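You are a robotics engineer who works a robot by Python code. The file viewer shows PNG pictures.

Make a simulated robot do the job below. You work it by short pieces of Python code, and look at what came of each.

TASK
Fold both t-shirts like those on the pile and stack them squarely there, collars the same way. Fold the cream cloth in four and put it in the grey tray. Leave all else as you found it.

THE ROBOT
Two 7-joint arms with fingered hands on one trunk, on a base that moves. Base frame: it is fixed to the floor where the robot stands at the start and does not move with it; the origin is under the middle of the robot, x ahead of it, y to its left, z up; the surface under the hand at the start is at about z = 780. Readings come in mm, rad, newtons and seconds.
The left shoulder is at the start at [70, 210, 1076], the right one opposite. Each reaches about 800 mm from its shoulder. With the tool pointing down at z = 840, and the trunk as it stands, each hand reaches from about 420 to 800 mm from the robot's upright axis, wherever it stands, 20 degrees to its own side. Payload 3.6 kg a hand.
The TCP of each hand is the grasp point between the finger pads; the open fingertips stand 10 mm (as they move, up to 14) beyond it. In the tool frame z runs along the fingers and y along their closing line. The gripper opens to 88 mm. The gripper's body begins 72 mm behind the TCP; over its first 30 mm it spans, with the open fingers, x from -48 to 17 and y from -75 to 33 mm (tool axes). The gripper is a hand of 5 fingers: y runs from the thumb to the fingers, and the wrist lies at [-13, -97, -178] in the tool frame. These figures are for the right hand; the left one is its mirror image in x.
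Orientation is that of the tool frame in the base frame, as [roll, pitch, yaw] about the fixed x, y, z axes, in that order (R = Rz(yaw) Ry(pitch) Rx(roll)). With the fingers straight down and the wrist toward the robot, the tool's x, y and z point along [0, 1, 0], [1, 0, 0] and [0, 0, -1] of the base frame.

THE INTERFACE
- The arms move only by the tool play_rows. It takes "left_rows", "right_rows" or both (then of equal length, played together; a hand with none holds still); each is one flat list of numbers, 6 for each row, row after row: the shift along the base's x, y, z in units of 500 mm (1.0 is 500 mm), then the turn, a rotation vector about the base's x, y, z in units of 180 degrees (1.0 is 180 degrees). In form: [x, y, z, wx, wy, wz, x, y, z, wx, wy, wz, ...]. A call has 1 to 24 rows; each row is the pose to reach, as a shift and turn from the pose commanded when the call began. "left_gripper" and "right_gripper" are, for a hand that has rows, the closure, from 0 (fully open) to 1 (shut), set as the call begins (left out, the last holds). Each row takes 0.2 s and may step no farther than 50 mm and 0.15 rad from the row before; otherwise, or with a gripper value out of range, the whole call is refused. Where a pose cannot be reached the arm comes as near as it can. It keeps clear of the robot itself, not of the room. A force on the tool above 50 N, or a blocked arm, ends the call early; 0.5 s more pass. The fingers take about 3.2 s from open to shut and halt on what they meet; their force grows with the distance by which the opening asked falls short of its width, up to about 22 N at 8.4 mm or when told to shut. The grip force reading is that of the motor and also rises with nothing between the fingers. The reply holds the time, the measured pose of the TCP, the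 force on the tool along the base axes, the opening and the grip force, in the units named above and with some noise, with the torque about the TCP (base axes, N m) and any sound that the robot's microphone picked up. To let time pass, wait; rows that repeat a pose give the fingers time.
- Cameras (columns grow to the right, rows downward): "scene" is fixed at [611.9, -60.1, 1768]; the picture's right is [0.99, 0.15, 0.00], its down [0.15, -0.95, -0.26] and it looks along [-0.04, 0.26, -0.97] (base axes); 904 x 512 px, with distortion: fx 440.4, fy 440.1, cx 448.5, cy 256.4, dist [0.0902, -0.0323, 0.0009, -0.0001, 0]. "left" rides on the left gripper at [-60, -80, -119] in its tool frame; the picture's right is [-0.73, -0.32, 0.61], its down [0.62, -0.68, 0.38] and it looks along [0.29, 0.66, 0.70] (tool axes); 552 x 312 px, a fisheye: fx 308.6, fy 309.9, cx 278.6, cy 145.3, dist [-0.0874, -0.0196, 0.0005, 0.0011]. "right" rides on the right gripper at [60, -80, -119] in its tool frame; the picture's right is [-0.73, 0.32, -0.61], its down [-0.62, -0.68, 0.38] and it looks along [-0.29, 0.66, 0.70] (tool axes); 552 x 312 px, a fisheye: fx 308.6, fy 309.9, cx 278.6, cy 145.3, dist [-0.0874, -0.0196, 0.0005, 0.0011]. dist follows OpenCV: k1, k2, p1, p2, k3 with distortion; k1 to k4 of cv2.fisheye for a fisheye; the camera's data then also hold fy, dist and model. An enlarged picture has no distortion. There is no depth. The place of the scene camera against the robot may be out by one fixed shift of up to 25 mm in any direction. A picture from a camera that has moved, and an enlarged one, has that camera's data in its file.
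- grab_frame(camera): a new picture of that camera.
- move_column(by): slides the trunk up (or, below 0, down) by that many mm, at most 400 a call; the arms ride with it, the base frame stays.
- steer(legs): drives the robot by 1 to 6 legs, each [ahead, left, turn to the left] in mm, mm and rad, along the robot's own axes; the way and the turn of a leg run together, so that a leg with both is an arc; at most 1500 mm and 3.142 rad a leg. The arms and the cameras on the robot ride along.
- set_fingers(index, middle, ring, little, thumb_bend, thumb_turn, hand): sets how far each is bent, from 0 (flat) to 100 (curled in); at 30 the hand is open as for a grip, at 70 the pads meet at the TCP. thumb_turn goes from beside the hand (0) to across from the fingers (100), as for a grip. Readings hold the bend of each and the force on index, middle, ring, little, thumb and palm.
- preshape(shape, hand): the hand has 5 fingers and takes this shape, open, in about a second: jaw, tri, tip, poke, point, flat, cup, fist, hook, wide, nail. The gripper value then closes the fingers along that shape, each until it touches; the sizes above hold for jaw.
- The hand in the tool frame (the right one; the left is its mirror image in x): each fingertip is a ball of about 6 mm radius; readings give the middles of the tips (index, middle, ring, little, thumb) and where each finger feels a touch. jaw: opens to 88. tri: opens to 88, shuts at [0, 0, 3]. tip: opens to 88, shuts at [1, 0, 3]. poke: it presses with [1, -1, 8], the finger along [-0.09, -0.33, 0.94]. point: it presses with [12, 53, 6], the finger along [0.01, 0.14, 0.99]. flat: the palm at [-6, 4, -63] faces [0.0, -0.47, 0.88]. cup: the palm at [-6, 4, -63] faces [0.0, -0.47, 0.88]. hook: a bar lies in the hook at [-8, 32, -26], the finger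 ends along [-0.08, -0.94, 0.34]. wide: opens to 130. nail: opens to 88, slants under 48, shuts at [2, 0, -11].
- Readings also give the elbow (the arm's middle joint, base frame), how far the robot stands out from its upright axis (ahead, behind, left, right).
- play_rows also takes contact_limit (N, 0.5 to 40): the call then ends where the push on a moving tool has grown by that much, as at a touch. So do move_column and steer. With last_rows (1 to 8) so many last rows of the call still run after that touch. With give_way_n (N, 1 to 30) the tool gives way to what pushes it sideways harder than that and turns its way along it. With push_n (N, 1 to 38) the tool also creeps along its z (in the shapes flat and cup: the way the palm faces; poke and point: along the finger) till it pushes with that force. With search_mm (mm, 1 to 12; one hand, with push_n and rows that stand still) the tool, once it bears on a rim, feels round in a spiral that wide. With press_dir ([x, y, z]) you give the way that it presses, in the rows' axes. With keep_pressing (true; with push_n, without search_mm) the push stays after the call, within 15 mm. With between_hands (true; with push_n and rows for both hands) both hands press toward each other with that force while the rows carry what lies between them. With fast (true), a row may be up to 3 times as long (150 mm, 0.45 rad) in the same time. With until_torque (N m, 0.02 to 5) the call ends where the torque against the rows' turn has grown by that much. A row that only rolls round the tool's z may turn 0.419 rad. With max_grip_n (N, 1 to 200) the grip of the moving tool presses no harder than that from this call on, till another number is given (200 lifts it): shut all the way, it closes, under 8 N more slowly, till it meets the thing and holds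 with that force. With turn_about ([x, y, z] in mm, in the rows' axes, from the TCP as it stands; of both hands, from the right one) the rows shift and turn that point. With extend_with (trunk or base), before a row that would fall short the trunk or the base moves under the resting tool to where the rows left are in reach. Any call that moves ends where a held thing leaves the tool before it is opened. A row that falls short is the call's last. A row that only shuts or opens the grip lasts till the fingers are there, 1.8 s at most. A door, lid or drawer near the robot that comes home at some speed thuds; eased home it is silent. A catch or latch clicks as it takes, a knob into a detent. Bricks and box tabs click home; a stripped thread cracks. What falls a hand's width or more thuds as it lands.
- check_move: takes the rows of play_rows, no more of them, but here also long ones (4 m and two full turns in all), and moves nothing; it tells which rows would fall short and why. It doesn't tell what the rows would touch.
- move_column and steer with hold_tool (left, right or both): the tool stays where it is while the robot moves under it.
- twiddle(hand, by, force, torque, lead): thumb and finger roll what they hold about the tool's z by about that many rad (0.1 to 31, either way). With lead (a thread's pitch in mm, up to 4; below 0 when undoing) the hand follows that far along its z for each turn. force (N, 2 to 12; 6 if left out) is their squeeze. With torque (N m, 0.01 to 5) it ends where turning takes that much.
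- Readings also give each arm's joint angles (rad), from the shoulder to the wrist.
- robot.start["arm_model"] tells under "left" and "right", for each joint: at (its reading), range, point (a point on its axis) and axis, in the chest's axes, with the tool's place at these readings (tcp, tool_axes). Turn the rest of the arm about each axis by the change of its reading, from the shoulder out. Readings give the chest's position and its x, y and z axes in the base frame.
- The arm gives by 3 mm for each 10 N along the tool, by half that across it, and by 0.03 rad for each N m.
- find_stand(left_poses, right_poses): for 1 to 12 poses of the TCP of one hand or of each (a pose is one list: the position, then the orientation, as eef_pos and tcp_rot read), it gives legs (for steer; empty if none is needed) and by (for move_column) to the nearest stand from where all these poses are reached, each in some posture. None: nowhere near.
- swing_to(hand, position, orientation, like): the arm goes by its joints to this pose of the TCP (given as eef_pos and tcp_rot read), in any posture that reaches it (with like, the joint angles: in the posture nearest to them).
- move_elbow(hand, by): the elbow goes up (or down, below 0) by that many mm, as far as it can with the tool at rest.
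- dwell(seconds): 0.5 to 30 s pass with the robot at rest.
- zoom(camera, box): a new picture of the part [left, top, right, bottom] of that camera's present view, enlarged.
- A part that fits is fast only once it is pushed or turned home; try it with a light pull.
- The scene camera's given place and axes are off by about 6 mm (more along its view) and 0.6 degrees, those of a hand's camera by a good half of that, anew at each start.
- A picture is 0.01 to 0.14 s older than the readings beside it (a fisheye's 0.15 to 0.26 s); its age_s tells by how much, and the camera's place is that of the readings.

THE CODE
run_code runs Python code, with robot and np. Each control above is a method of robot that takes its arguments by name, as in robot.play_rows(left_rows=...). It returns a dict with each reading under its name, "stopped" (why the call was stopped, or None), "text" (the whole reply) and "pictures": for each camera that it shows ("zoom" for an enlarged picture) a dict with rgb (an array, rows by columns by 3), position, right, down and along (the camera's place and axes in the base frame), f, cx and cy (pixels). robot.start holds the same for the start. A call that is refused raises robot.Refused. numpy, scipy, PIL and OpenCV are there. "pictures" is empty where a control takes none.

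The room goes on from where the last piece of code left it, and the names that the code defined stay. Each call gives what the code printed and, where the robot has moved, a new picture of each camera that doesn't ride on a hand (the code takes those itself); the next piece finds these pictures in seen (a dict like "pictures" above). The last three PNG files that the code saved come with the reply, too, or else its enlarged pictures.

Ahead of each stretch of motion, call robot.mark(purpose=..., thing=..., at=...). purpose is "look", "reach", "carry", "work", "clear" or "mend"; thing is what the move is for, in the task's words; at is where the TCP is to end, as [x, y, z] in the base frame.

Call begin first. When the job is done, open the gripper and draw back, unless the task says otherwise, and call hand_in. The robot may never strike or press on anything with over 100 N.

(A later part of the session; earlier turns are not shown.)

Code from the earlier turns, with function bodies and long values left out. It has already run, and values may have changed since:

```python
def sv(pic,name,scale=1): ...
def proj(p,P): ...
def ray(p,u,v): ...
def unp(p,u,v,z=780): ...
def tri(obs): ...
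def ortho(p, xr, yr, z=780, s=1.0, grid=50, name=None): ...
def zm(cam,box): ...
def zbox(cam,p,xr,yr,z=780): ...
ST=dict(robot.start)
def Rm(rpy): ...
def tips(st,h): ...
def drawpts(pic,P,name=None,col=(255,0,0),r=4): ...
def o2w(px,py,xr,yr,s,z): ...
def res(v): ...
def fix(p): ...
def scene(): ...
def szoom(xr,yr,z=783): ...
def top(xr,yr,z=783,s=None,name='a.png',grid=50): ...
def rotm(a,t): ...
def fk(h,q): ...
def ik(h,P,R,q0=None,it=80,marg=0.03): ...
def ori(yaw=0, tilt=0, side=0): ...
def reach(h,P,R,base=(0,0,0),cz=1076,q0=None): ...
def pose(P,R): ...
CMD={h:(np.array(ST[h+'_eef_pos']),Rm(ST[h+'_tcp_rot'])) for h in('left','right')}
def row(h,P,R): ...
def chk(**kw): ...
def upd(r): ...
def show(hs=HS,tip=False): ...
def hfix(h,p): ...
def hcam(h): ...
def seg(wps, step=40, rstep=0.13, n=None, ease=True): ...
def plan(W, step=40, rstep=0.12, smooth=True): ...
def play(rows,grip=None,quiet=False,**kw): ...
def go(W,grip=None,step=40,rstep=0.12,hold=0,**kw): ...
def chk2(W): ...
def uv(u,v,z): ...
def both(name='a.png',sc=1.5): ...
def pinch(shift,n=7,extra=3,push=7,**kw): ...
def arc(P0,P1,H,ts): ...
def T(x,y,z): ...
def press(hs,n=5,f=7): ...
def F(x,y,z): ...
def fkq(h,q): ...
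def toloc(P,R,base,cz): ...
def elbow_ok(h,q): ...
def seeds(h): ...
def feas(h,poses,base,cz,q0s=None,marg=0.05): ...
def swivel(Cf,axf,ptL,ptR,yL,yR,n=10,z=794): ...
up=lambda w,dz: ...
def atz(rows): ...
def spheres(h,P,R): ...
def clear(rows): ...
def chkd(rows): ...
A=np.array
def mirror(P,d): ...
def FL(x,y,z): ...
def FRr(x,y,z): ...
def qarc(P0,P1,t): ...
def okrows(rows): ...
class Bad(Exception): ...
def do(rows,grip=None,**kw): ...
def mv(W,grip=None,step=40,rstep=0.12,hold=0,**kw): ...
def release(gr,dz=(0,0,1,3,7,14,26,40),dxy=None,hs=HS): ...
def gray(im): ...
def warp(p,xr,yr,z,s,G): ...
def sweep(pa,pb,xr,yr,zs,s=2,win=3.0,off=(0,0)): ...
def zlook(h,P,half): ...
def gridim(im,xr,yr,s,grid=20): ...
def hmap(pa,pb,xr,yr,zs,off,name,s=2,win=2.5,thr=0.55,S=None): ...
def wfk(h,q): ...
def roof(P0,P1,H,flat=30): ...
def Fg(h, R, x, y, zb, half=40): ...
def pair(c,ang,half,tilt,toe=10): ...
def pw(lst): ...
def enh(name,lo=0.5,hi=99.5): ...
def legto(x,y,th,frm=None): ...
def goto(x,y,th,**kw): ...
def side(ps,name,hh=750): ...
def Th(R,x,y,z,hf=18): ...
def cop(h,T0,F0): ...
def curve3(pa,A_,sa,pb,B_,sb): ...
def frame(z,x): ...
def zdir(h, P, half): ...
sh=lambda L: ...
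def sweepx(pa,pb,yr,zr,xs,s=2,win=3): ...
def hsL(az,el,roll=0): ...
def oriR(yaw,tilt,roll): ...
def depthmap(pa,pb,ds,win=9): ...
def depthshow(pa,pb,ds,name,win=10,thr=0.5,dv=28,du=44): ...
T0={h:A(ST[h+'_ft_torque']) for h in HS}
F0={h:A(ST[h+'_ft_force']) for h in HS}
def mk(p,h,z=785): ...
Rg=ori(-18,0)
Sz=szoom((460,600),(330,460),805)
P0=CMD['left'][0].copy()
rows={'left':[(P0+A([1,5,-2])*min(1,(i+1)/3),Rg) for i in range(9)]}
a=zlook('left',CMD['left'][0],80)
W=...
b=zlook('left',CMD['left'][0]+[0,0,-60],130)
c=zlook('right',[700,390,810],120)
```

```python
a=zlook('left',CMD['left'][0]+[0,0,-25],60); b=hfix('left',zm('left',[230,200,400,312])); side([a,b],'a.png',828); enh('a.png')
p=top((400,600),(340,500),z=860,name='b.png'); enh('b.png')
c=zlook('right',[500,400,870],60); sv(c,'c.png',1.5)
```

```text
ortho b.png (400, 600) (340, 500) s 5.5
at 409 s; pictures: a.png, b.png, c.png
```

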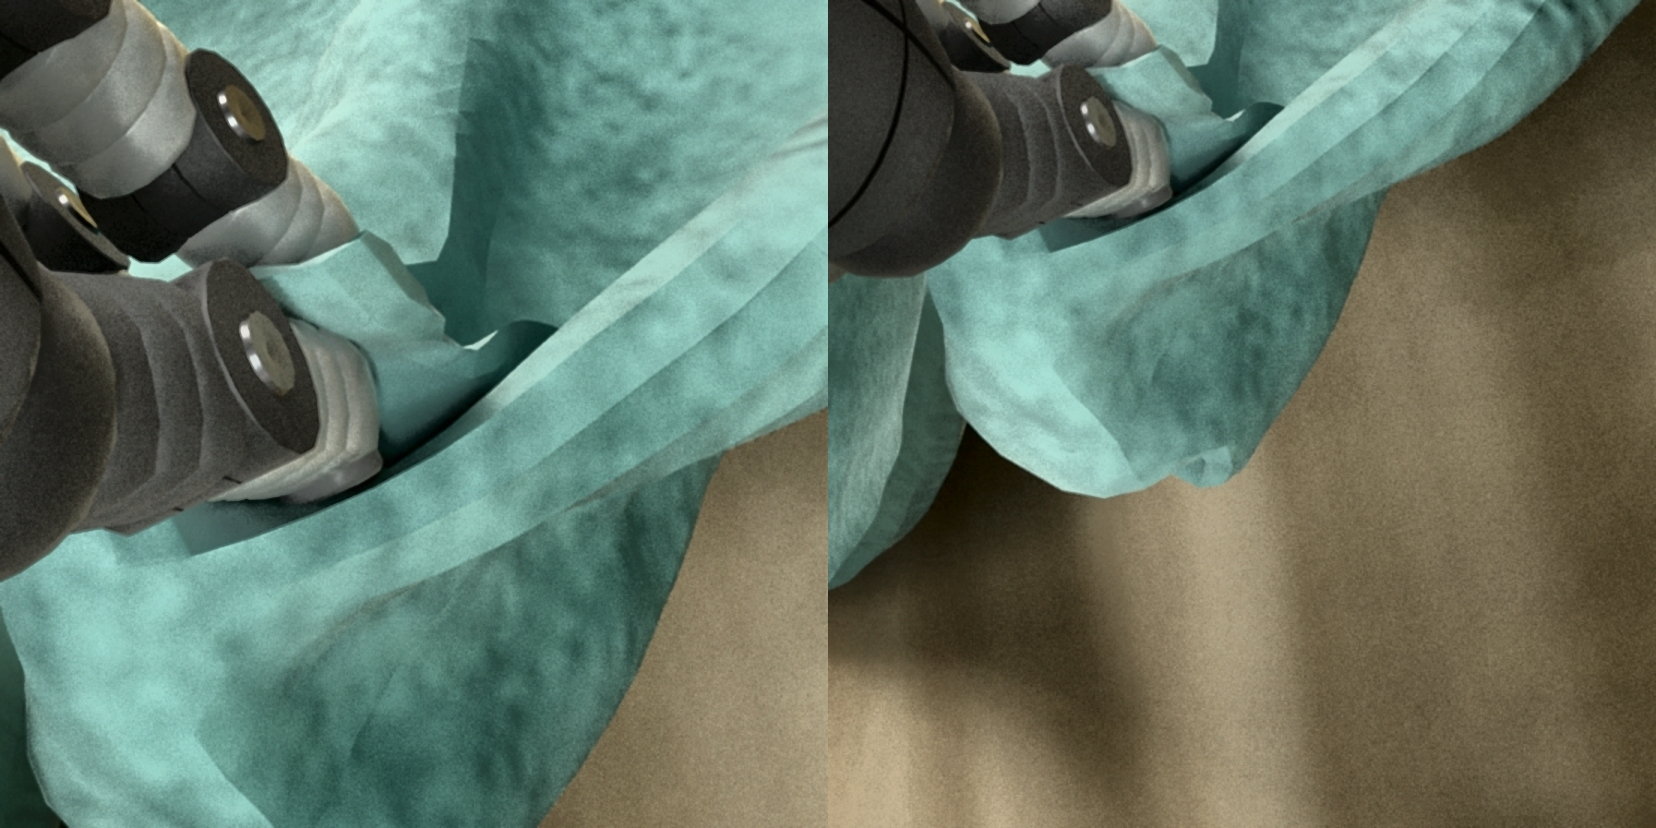

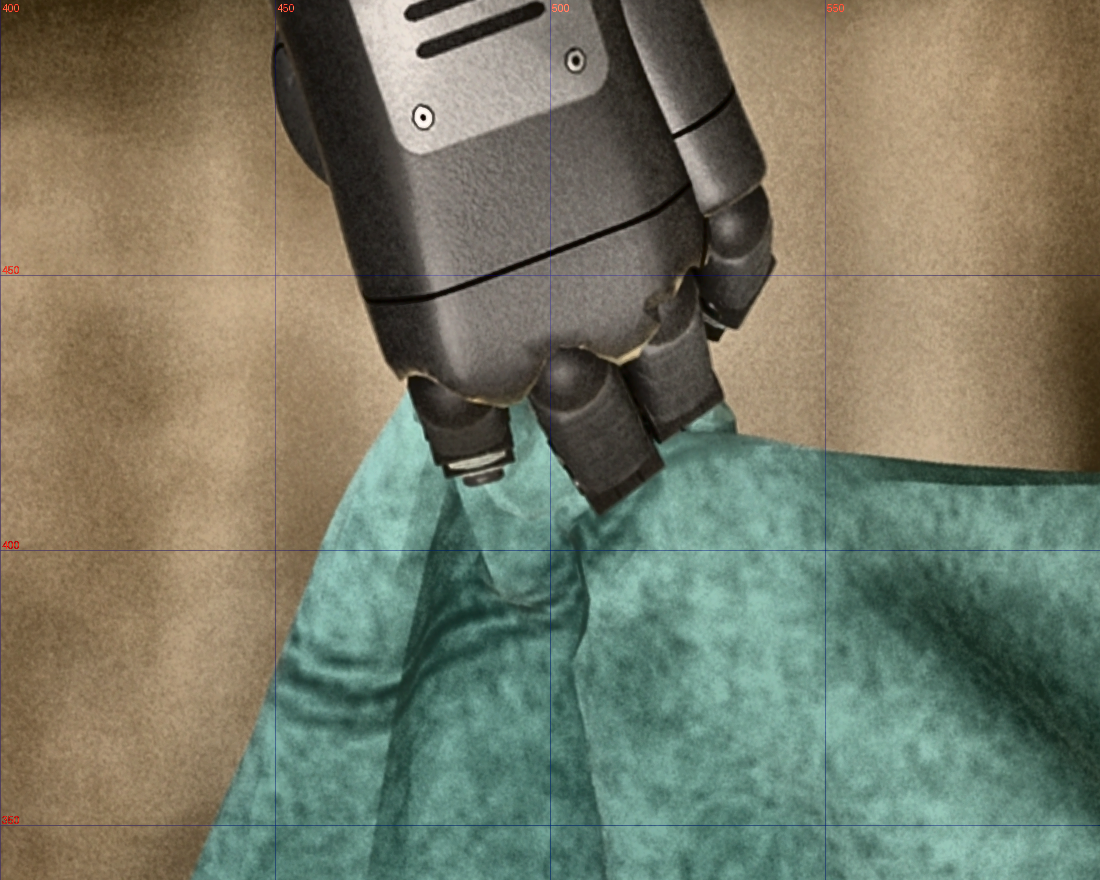

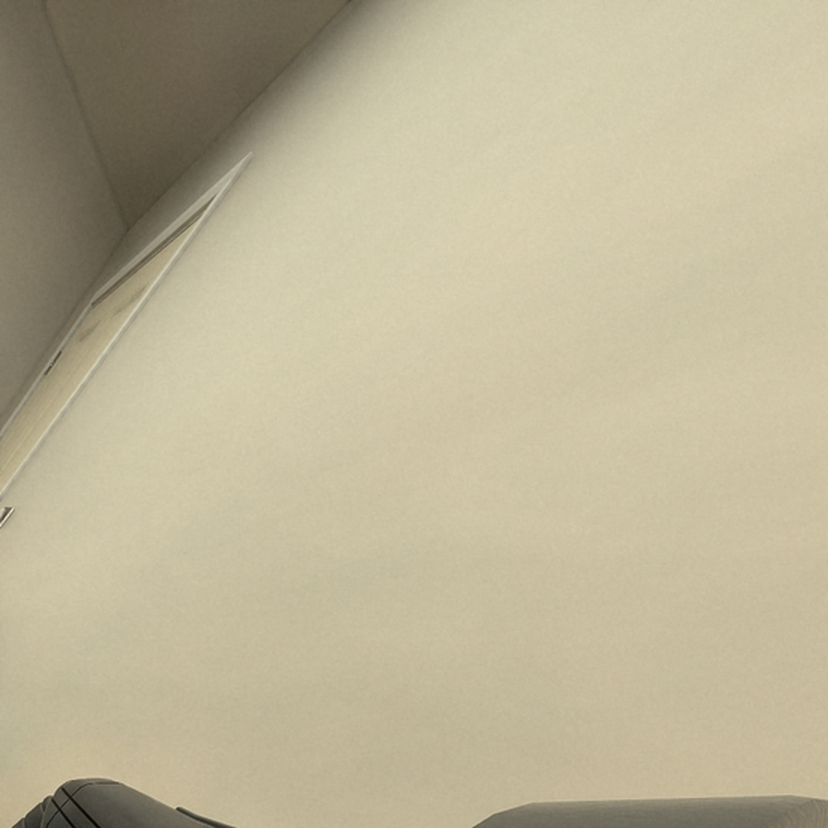

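```python
robot.mark(purpose='mend',thing='teal t-shirt',at=[562,478,830])
Rr_=ori(72,2)
W={'left':[(A([535,425,895.]),ori(-45,-6)),(A([560,455,862.]),ori(-18,-10))],'right':[(A([745,400,838.]),ori(72,10)),(A([722,420,815.]),Rr_)]}
rows=plan(W,20); chkd(rows)
r=do(rows,grip={'right':0.61}); show()
p=top((380,840),(200,560),z=788,name='a.png'); b=zlook('left',CMD['left'][0]+[0,0,-30],110); c=zlook('right',CMD['right'][0],100); side([b,mk(c,'right')],'b.png',800)
```

```text
every row is in reach
rows 8 clear (np.float64(60.5), 7)
t 411.3 stop None base [157.0, 285.5, 0.003] chest z 1078.7
  left [559.7, 454.9, 861.3] [-2.96, 0.002, 1.257] F [-0.7, -0.6, 0.6] gap 0.0 gf 22.2 ff [0.0, 0.0, 0.0, 0.0, 0.0, 0.0] q [2.04, 0.99, -2.19, 2.38, 1.14, -1.02, 1.18] el [398.0, 743.0, 1149.0]
  right [721.9, 419.9, 815.5] [3.1, -0.002, 2.827] F [-0.1, -1.0, 0.8] gap 35.4 gf 0.1 ff [0.0, 0.0, 0.1, 0.0, 0.1, 0.0] q [1.48, 0.08, -1.73, 1.12, 1.76, -0.71, -0.31] el [532.0, 82.0, 1046.0]
ortho a.png (380, 840) (200, 560) s 2.391
at 411 s; pictures: scene, a.png, b.png
```

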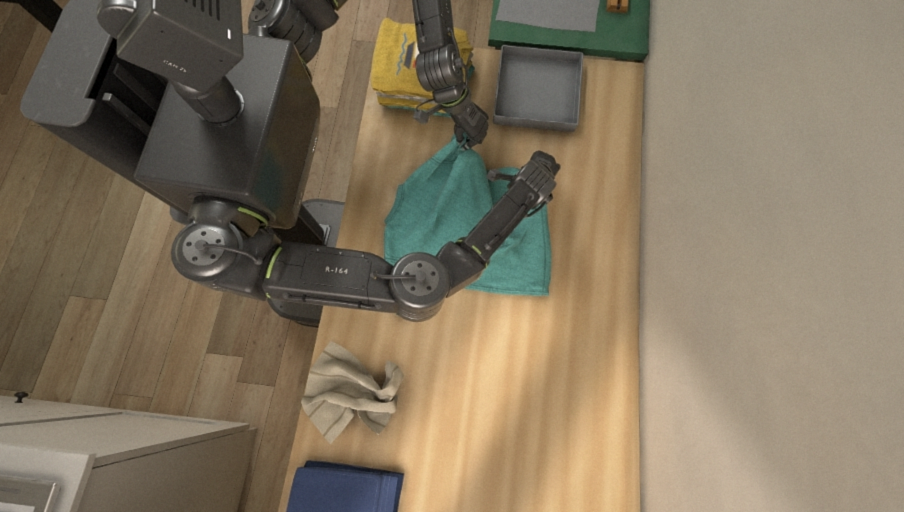

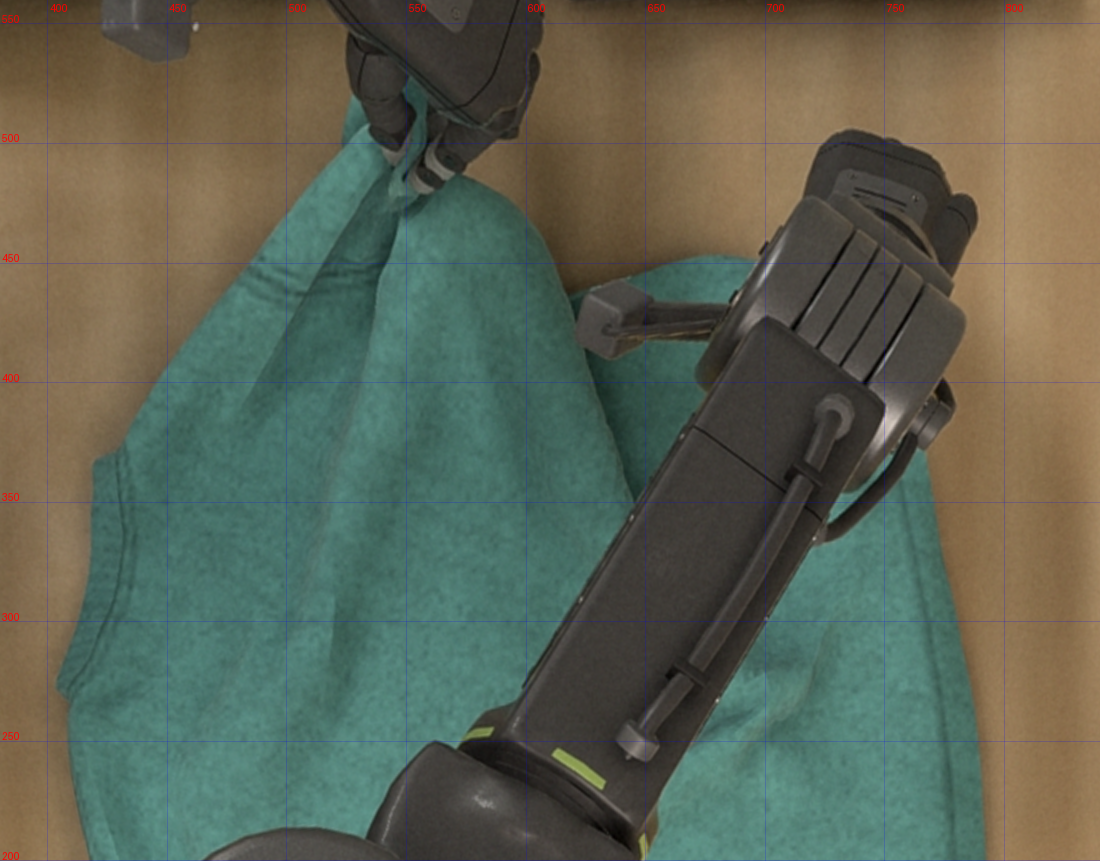

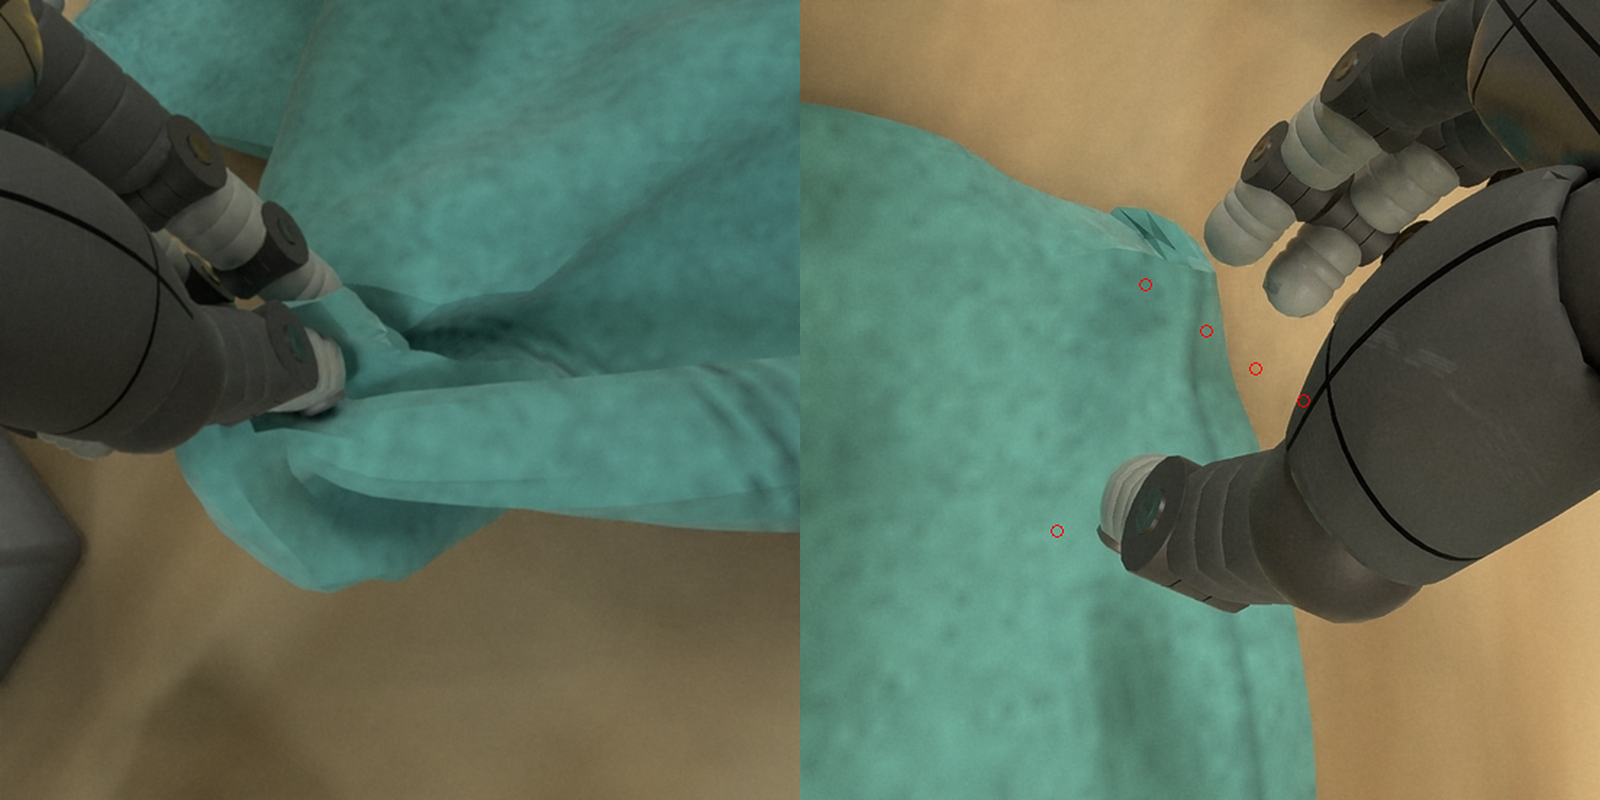

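```python
W={'left':[(A([566,462,835.]),ori(-12,-10)),(A([572,468,812.]),ori(-8,-10))],'right':[(A([718,421,803.]),Rr_),(A([717,422,794.]),Rr_)]}
r=mv(W,step=15); press(['right'],4,6)
Pr=CMD['right'][0].copy()
r=play({'right':[(Pr+A([58,6,0])*s,ori(72-8*s,2)) for s in np.linspace(0,1,6)[1:]]},push_n=6,quiet=True); show()
Pl,Rl=CMD['left']; Pr=CMD['right'][0].copy()
rows={'left':[(Pl+d,Rl) for d in A([[0,0,0],[0,0,1],[0,0,2],[0,1,6],[1,2,16],[3,4,35],[6,8,60],[10,10,85]],float)]}
r=do(rows,grip={'left':0.5}); show(['left'])
p=top((380,840),(30,570),z=788,name='a.png'); b=zlook('left',[530,480,795],110); sv(b,'b.png',1.5)
```

```text
t 415.4 stop None base [157.0, 285.5, 0.003] chest z 1078.9
  left [571.8, 467.4, 812.4] [-2.972, 0.0, 1.429] F [-0.7, -1.0, 0.2] gap 0.0 gf 22.3 ff [0.1, 0.0, 0.0, 0.0, 0.0, 0.1] q [1.84, 0.99, -2.17, 2.32, 0.92, -1.06, 1.4] el [410.0, 742.0, 1114.0]
  right [774.6, 429.0, 792.9] [3.11, 0.0, 2.69] F [-1.3, -0.3, 4.7] gap 34.2 gf 0.1 ff [0.0, 0.0, 0.0, 0.0, 0.0, 0.1] q [1.39, -0.11, -1.66, 0.68, 1.78, -0.76, -0.44] el [521.0, 142.0, 1023.0]
t 418.4 stop None base [157.0, 285.5, 0.003] chest z 1078.8
  left [582.1, 477.3, 897.1] [-2.972, 0.002, 1.43] F [-0.5, -0.7, -0.4] gap 43.7 gf 0.1 ff [0.0, 0.0, 0.1, 0.0, 0.0, 0.0] q [2.06, 1.05, -2.08, 2.32, 1.24, -1.14, 1.2] el [385.0, 752.0, 1149.0]
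ortho a.png (380, 840) (30, 570) s 1.852
at 418 s; pictures: scene, a.png, b.png
```

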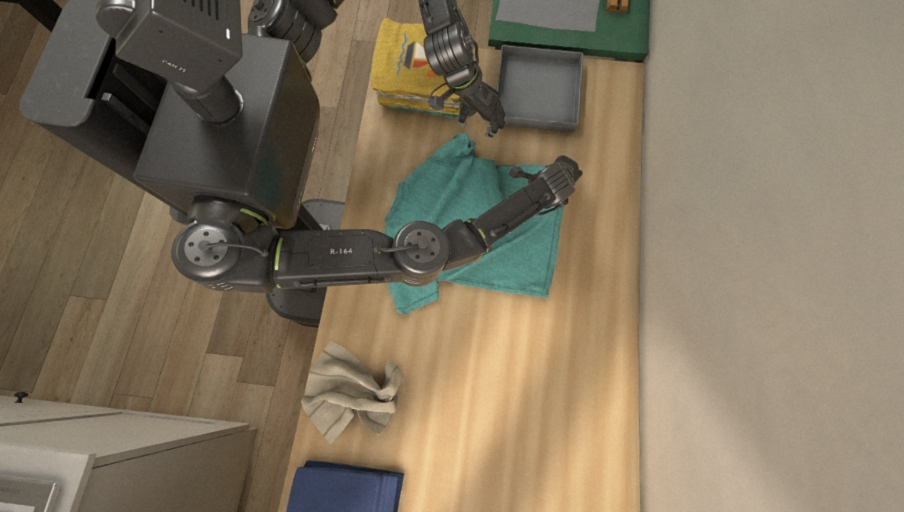

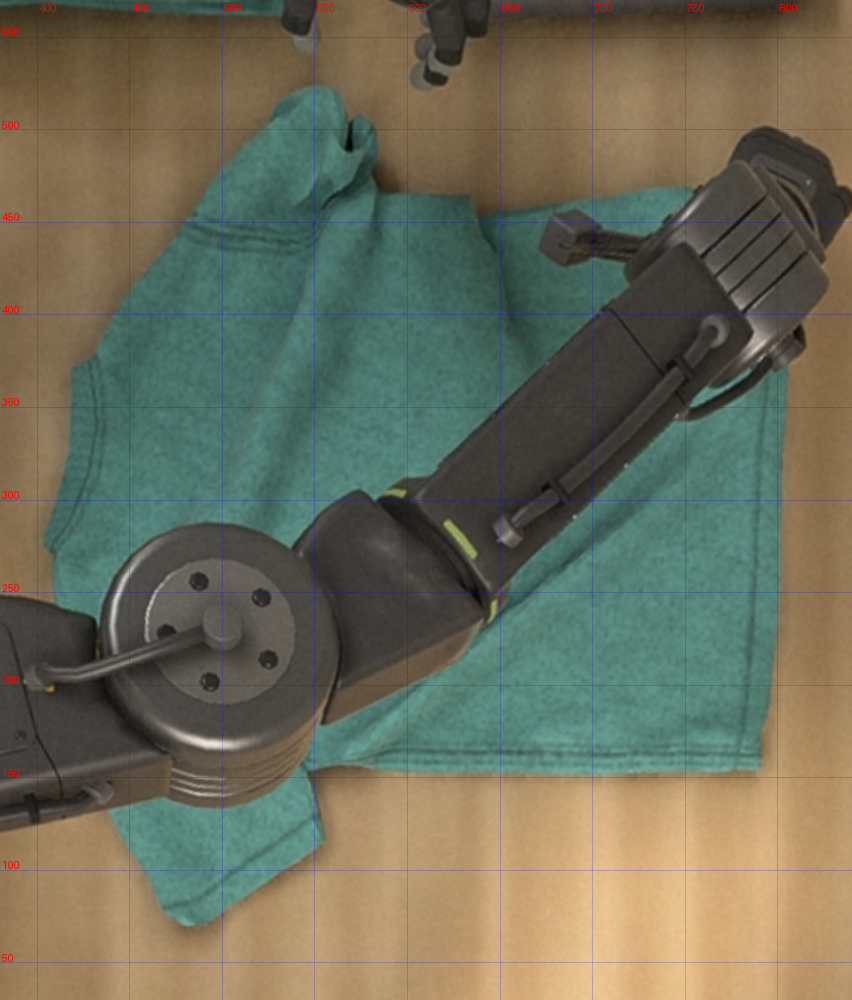

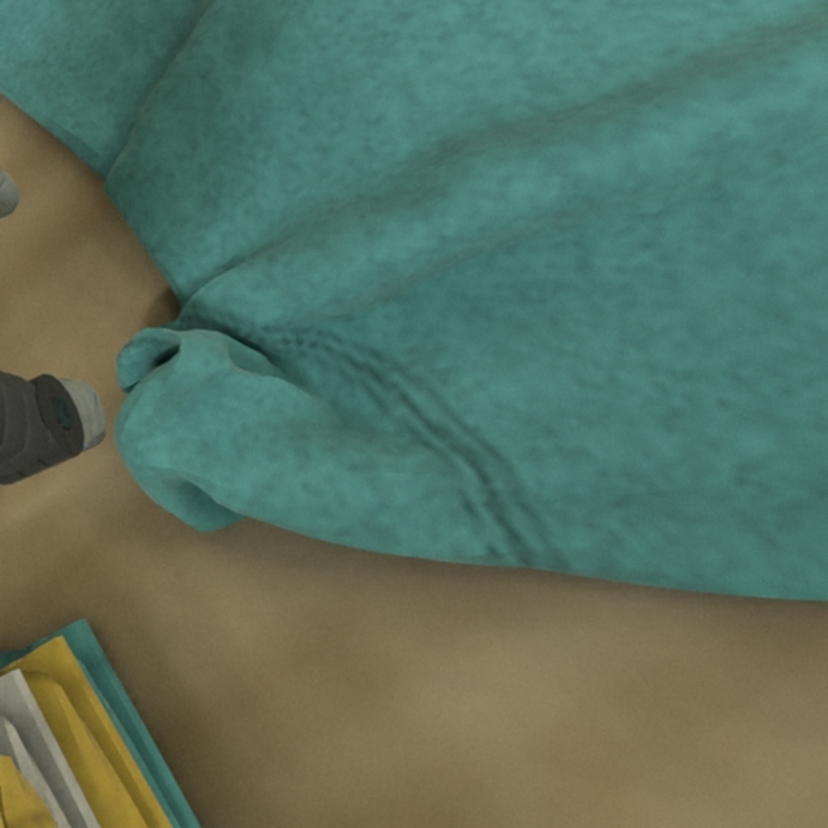

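```python
a=zlook('left',[555,490,800],42); Sz=szoom((505,600),(440,540),800)
side([a,Sz],'a.png',700); enh('a.png')
_=depthshow(a,Sz,np.arange(160,280,1.5),'c.png',win=14,thr=0.45)
```

```text
at 418 s; pictures: a.png, c.png
```

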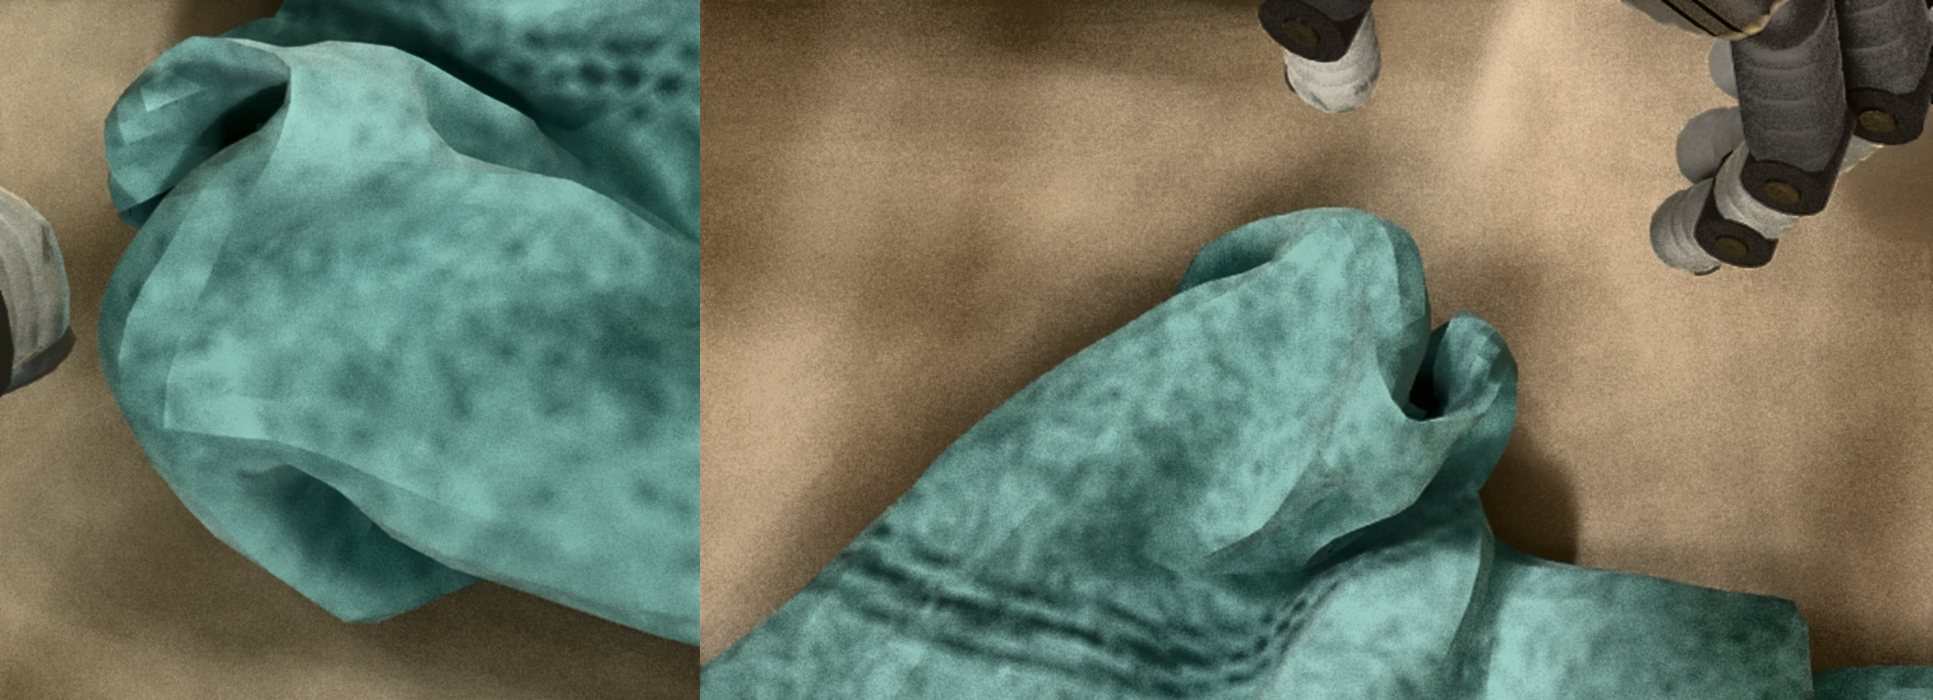

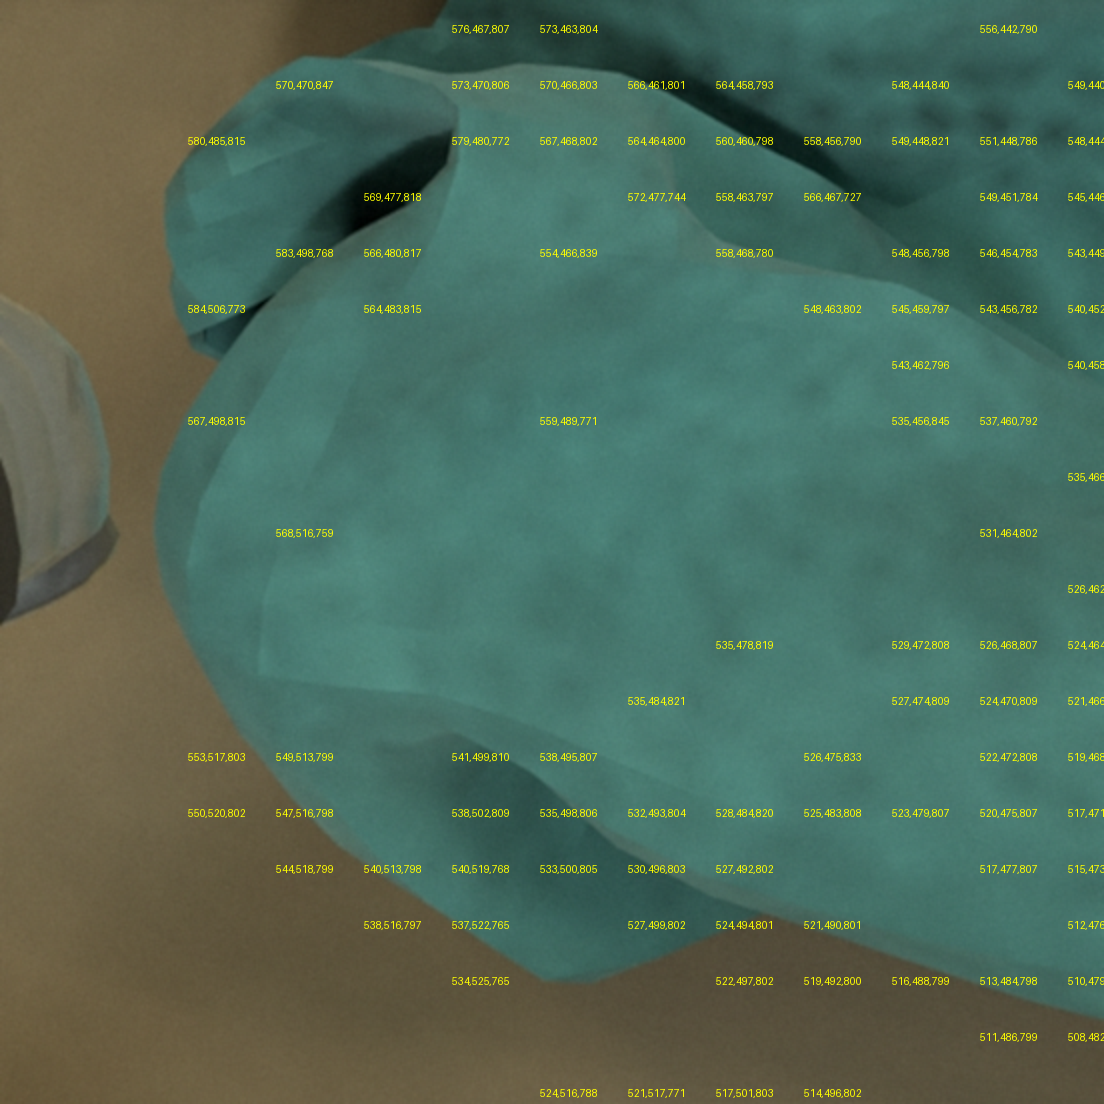

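```python
robot.mark(purpose='mend',thing='teal t-shirt',at=[512,432,792])
Rl=ori(-100,2)
r=mv({'left':[(A([540,445,875.]),ori(-55,-3)),(A([516,434,835.]),Rl),(A([514,433,808.]),Rl)]},grip={'left':0.62},step=30)
T0['left']=A(ST['left_ft_torque']); F0['left']=A(ST['left_ft_force'])
r=play({'left':[(A([514,433,797.]),Rl)]},quiet=True); press(['left'],5,8); show(['left'],tip=True); cop('left',T0['left'],F0['left'])
a=zlook('left',CMD['left'][0],100); sv(a,'a.png',1.4)
```

```text
t 424.3 stop None base [156.9, 285.5, 0.003] chest z 1079.5
  left [513.7, 432.6, 792.4] [3.115, -0.005, -0.174] F [0.1, 0.2, 9.1] gap 33.3 gf 0.0 ff [0.0, 0.0, 0.1, 0.0, 0.0, 0.1] q [1.66, 1.07, -2.08, 2.14, 1.97, -0.72, -1.01] el [394.0, 756.0, 1082.0]
    tips [[505.0, 411.1, 790.6], [518.4, 408.5, 789.3], [532.3, 405.7, 793.7], [545.2, 401.4, 803.0], [518.6, 456.8, 788.7]]
left centre of pressure (tool x,y) -2.2 -16.9 F [ 0.2 -1.1 -8.8] T [ 0.159 -0.018 -0.01 ]
at 424 s; pictures: scene, a.png
```

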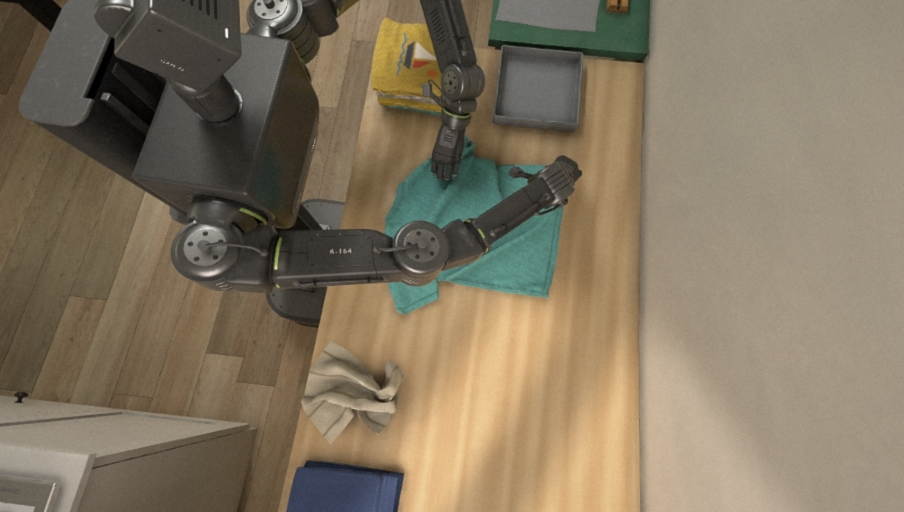

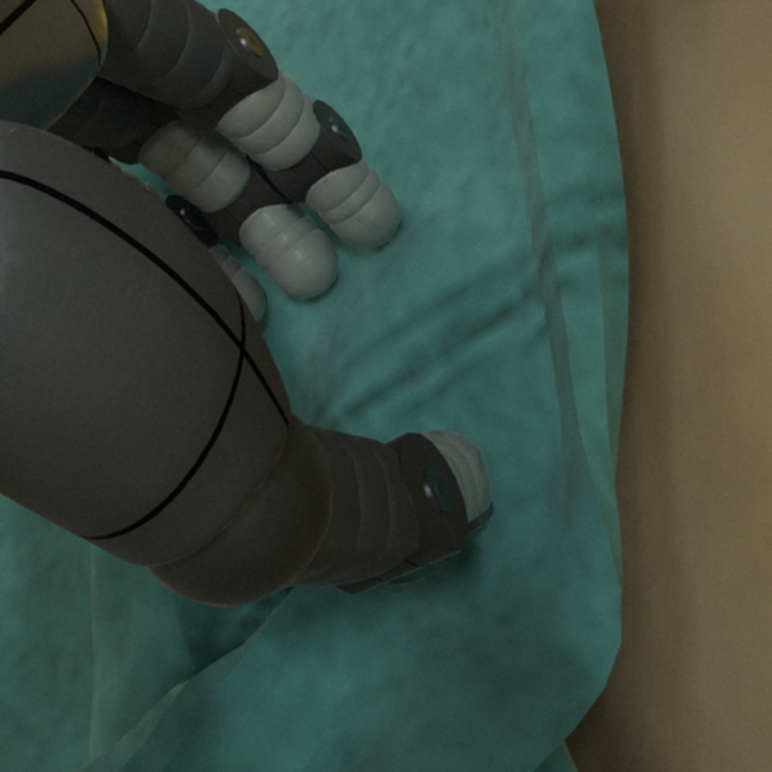

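```python
Rl=ori(-100,0.3); P0=CMD['left'][0].copy()
r=play({'left':[(P0,Rl)]*4},push_n=9,quiet=True); cop('left',T0['left'],F0['left'])
r=pinch({'left':[-2.5,-14,0]},n=6,extra=3,push=9); show(['left'],tip=True)
P0=CMD['left'][0].copy()
r=mv({'left':[(P0+[-3,-2,12],Rl),(P0+[-18,-22,40],ori(-95,0))]},step=14); show()
p=top((380,840),(30,570),z=788,name='a.png'); b=zlook('left',[520,460,800],110); sv(b,'b.png',1.5)
```

```text
left centre of pressure (tool x,y) 16.2 -11.4 F [-0.3 -0.9 -7.3] T [ 0.092  0.116 -0.029]
t 427.9 stop None base [156.9, 285.5, 0.003] chest z 1079.4
  left [511.3, 418.5, 791.4] [3.133, 0.0, -0.176] F [0.0, 1.0, 9.2] gap 0.0 gf 22.1 ff [0.1, 0.1, 0.1, 0.0, 0.0, 0.0] q [1.67, 1.02, -2.08, 2.16, 1.92, -0.7, -0.92] el [407.0, 747.0, 1083.0]
    tips [[506.0, 418.4, 788.7], [520.8, 417.6, 788.9], [534.2, 415.1, 790.9], [546.9, 412.7, 801.3], [513.2, 428.4, 789.8]]
t 429.4 stop None base [157.0, 285.5, 0.003] chest z 1079.4
  left [493.2, 396.8, 828.7] [3.138, 0.005, -0.086] F [-0.5, -0.4, -0.9] gap 0.0 gf 22.7 ff [0.0, 0.1, 0.1, 0.0, 0.1, 0.0] q [1.77, 1.02, -2.07, 2.3, 1.79, -0.68, -0.6] el [405.0, 747.0, 1102.0]
  right [775.2, 429.5, 792.9] [3.11, 0.002, 2.688] F [-0.1, -0.3, 5.3] gap 25.0 gf 0.1 ff [0.0, 0.1, 0.1, 0.0, 0.0, 0.0] q [1.39, -0.11, -1.66, 0.68, 1.78, -0.75, -0.44] el [521.0, 143.0, 1023.0]
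ortho a.png (380, 840) (30, 570) s 1.852
at 430 s; pictures: scene, a.png, b.png
```

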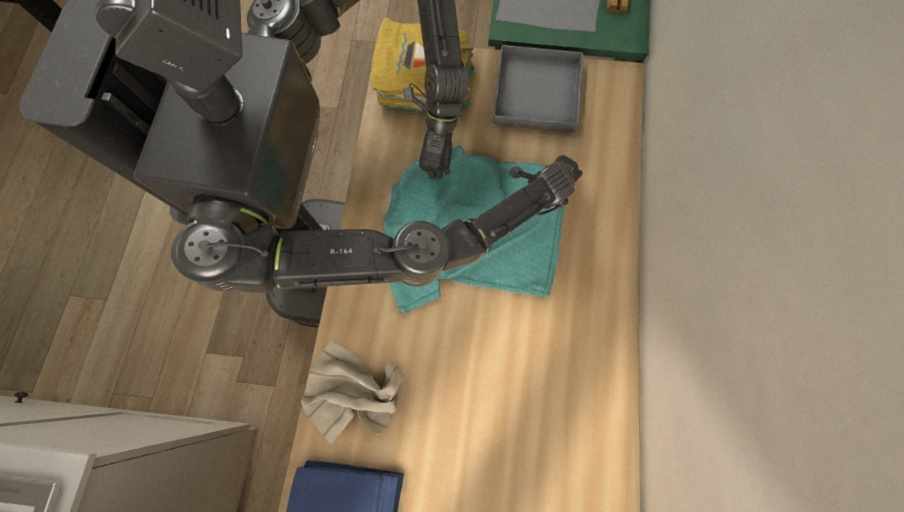

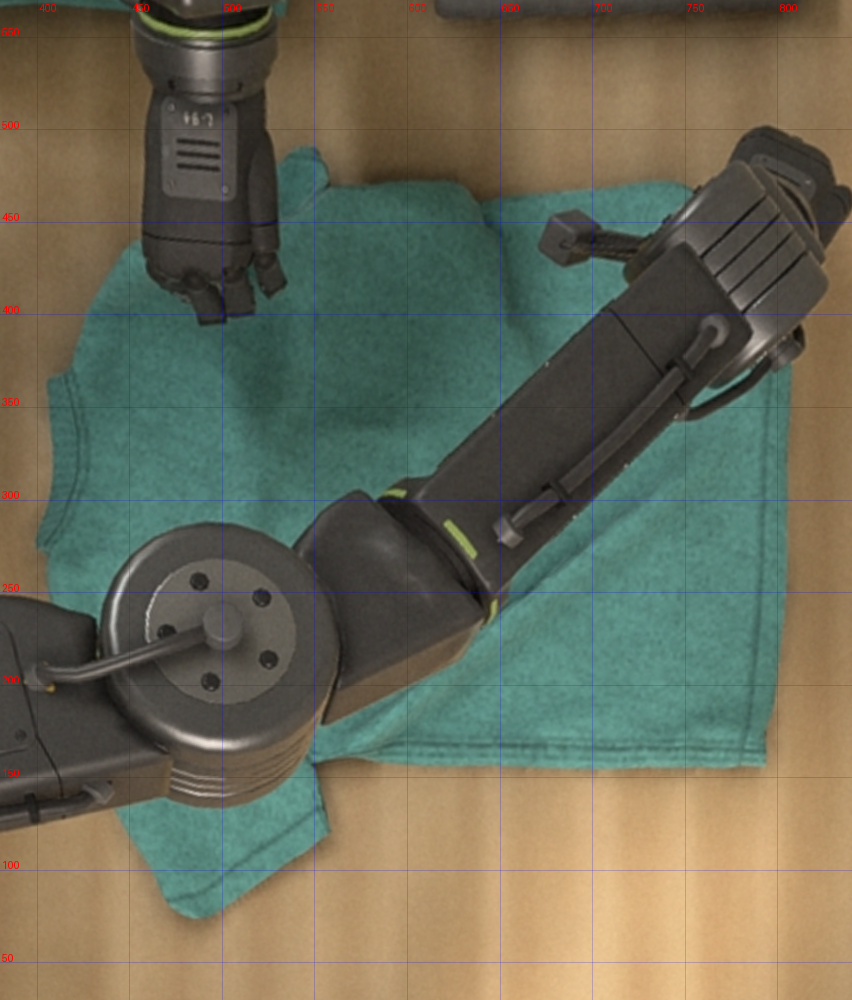

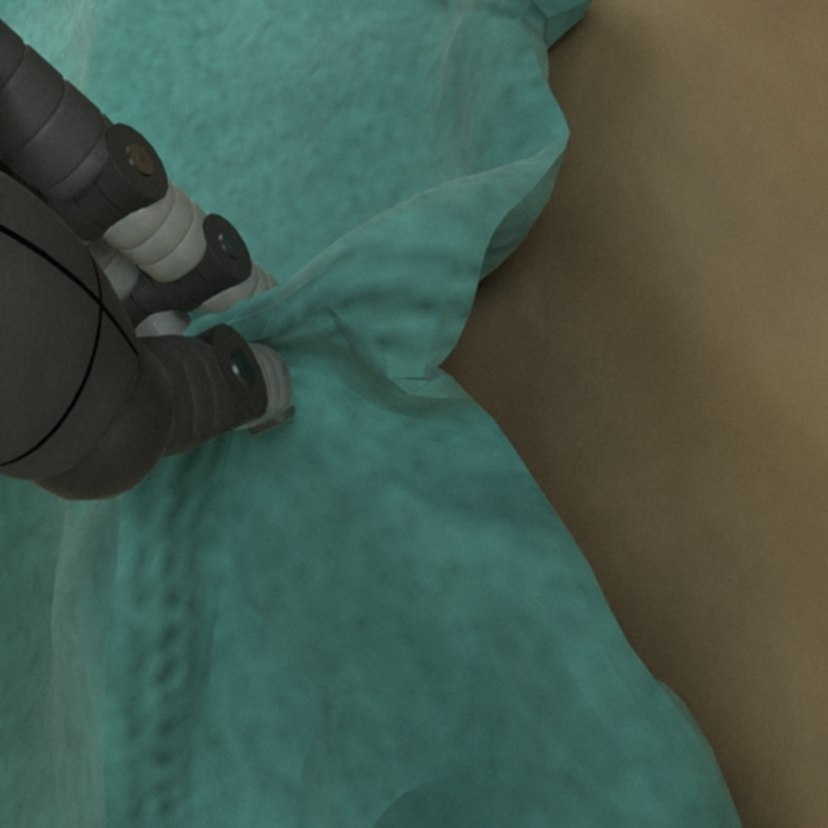

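```python
Pr=CMD['right'][0].copy(); Rr_=ori(15,1.5)
W={'left':[(A([491,393,838.]),ori(-95,0)),(A([488,385,858.]),ori(-95,0)),(A([486,378,875.]),ori(-95,0)),(A([486,376,880.]),ori(-95,0))],
   'right':[(Pr+[0,0,14],ori(64,2)),(A([715,320,850.]),ori(48,2)),(A([625,195,830.]),Rr_),(A([615,182,796.]),Rr_)]}
rows=plan(W,38); chkd(rows)
r=do(rows,grip={'right':0.25}); press(['right'],5,6); show(tip=True)
p=top((380,840),(30,570),z=788,name='a.png'); b=hfix('left',zm('left',[200,170,440,312])); sv(b,'b.png',1.5)
```

```text
every row is in reach
rows 10 clear (np.float64(75.1), 6)
t 434.0 stop None base [157.0, 285.5, 0.003] chest z 1078.4
  left [486.2, 375.1, 880.1] [3.138, 0.0, -0.086] F [-0.8, -0.4, -0.8] gap 0.0 gf 21.7 ff [0.0, 0.0, 0.1, 0.0, 0.1, 0.1] q [1.89, 0.98, -2.01, 2.36, 1.87, -0.72, -0.48] el [411.0, 739.0, 1128.0]
    tips [[480.2, 374.7, 876.9], [496.4, 374.3, 876.7], [509.3, 373.8, 879.6], [522.2, 372.4, 890.0], [487.9, 385.9, 877.2]]
  right [616.1, 181.5, 791.9] [3.119, -0.002, 1.833] F [-0.4, -1.1, 6.0] gap 66.6 gf 0.2 ff [0.1, 0.0, 0.0, 0.0, 0.0, 0.0] q [1.5, 0.83, -1.9, 2.21, 0.61, -1.11, 1.42] el [452.0, -129.0, 1054.0]
    tips [[652.7, 196.4, 789.8], [656.6, 182.6, 789.5], [659.9, 169.2, 791.6], [663.6, 156.3, 804.8], [577.9, 171.1, 788.1]]
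ortho a.png (380, 840) (30, 570) s 1.852
at 434 s; pictures: scene, a.png, b.png
```

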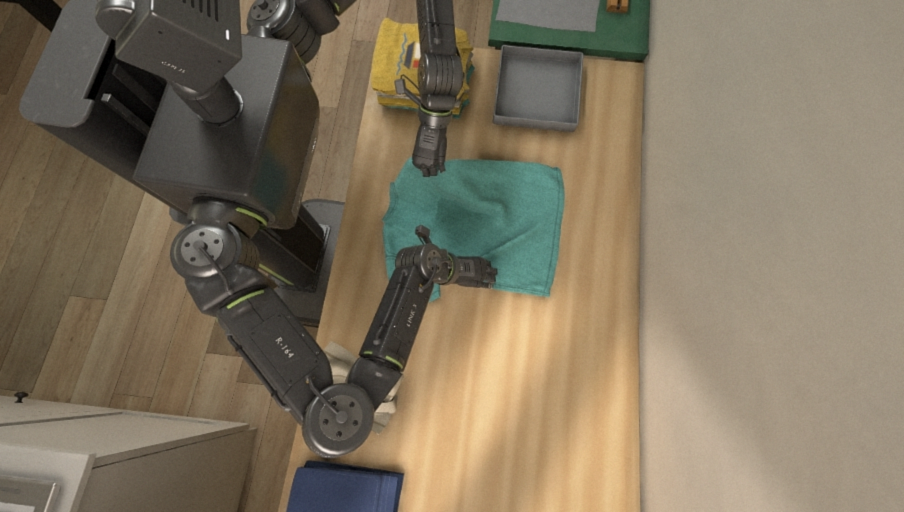

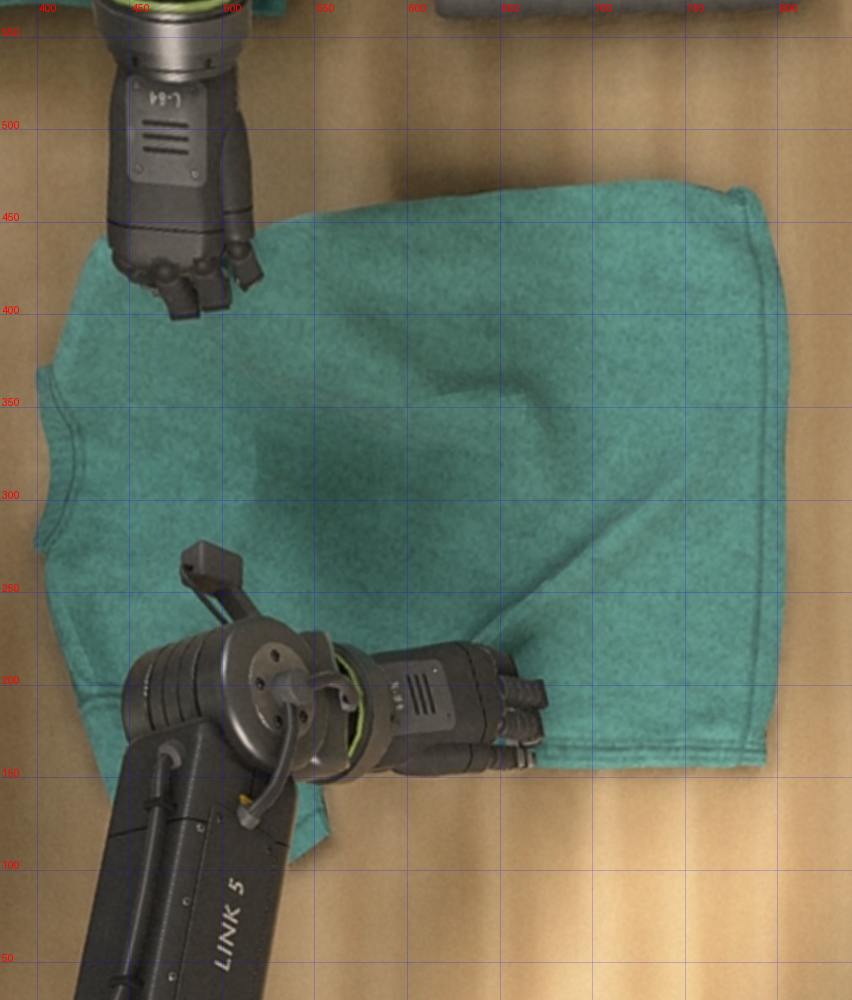

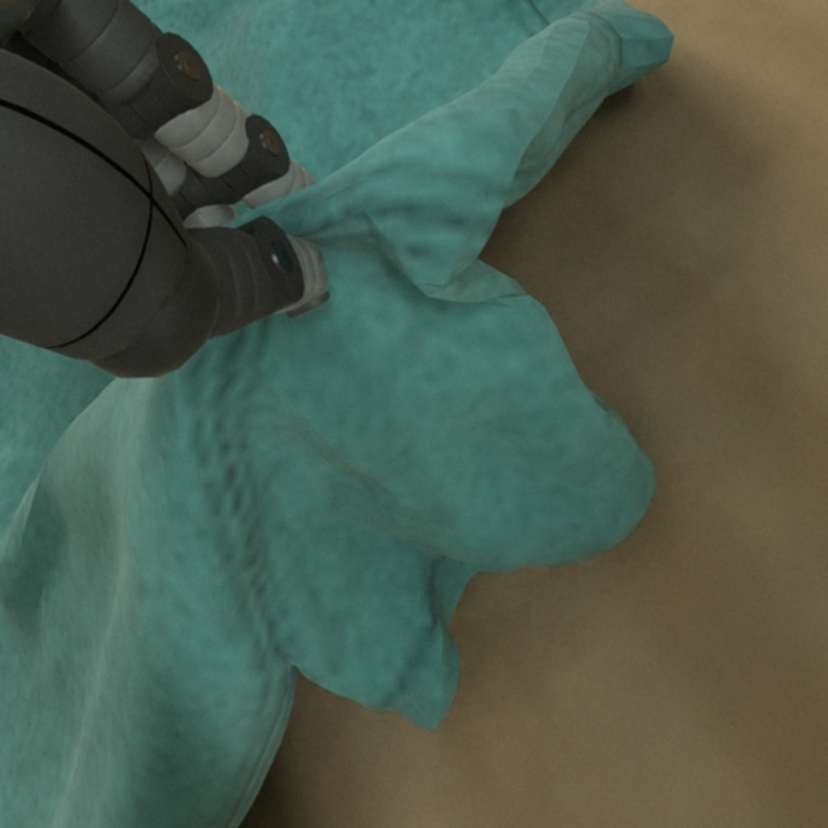

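```python
Pr=CMD['right'][0].copy()
Ls=[(486,366,872),(486,354,862),(486,342,852),(486,330,844),(486,319,837),(486,309,832),(486,301,828),(486,296,825)]
rows={'left':[(A(p,float),ori(-95,-2*i)) for i,p in enumerate(Ls)],'right':[(Pr+A([0,-60,-0.5])*s,Rr_) for s in np.linspace(0,1,9)[1:]]}
chkd(rows)
r=do(rows); show()
p=top((380,840),(-10,530),z=788,name='a.png'); b=hfix('left',zm('left',[200,170,440,312])); sv(b,'b.png',1.5)
```

```text
every row is in reach
rows 8 clear (np.float64(59.0), 6)
t 437.0 stop None base [157.0, 285.5, 0.003] chest z 1077.1
  left [485.5, 296.1, 824.5] [-2.894, -0.005, -0.087] F [-0.3, -0.2, -0.8] gap 0.0 gf 21.8 ff [0.0, 0.0, 0.0, 0.0, 0.0, 0.0] q [1.87, 0.45, -2.07, 2.21, 1.54, -0.73, 0.05] el [503.0, 609.0, 1148.0]
  right [616.0, 121.3, 792.4] [3.119, -0.002, 1.831] F [0.0, 1.4, 6.9] gap 59.3 gf 0.8 ff [0.0, 0.1, 0.0, 0.1, 0.0, 0.0] q [1.52, 1.03, -1.92, 2.24, 0.63, -0.99, 1.28] el [405.0, -171.0, 1058.0]
ortho a.png (380, 840) (-10, 530) s 1.852
at 437 s; pictures: scene, a.png, b.png
```

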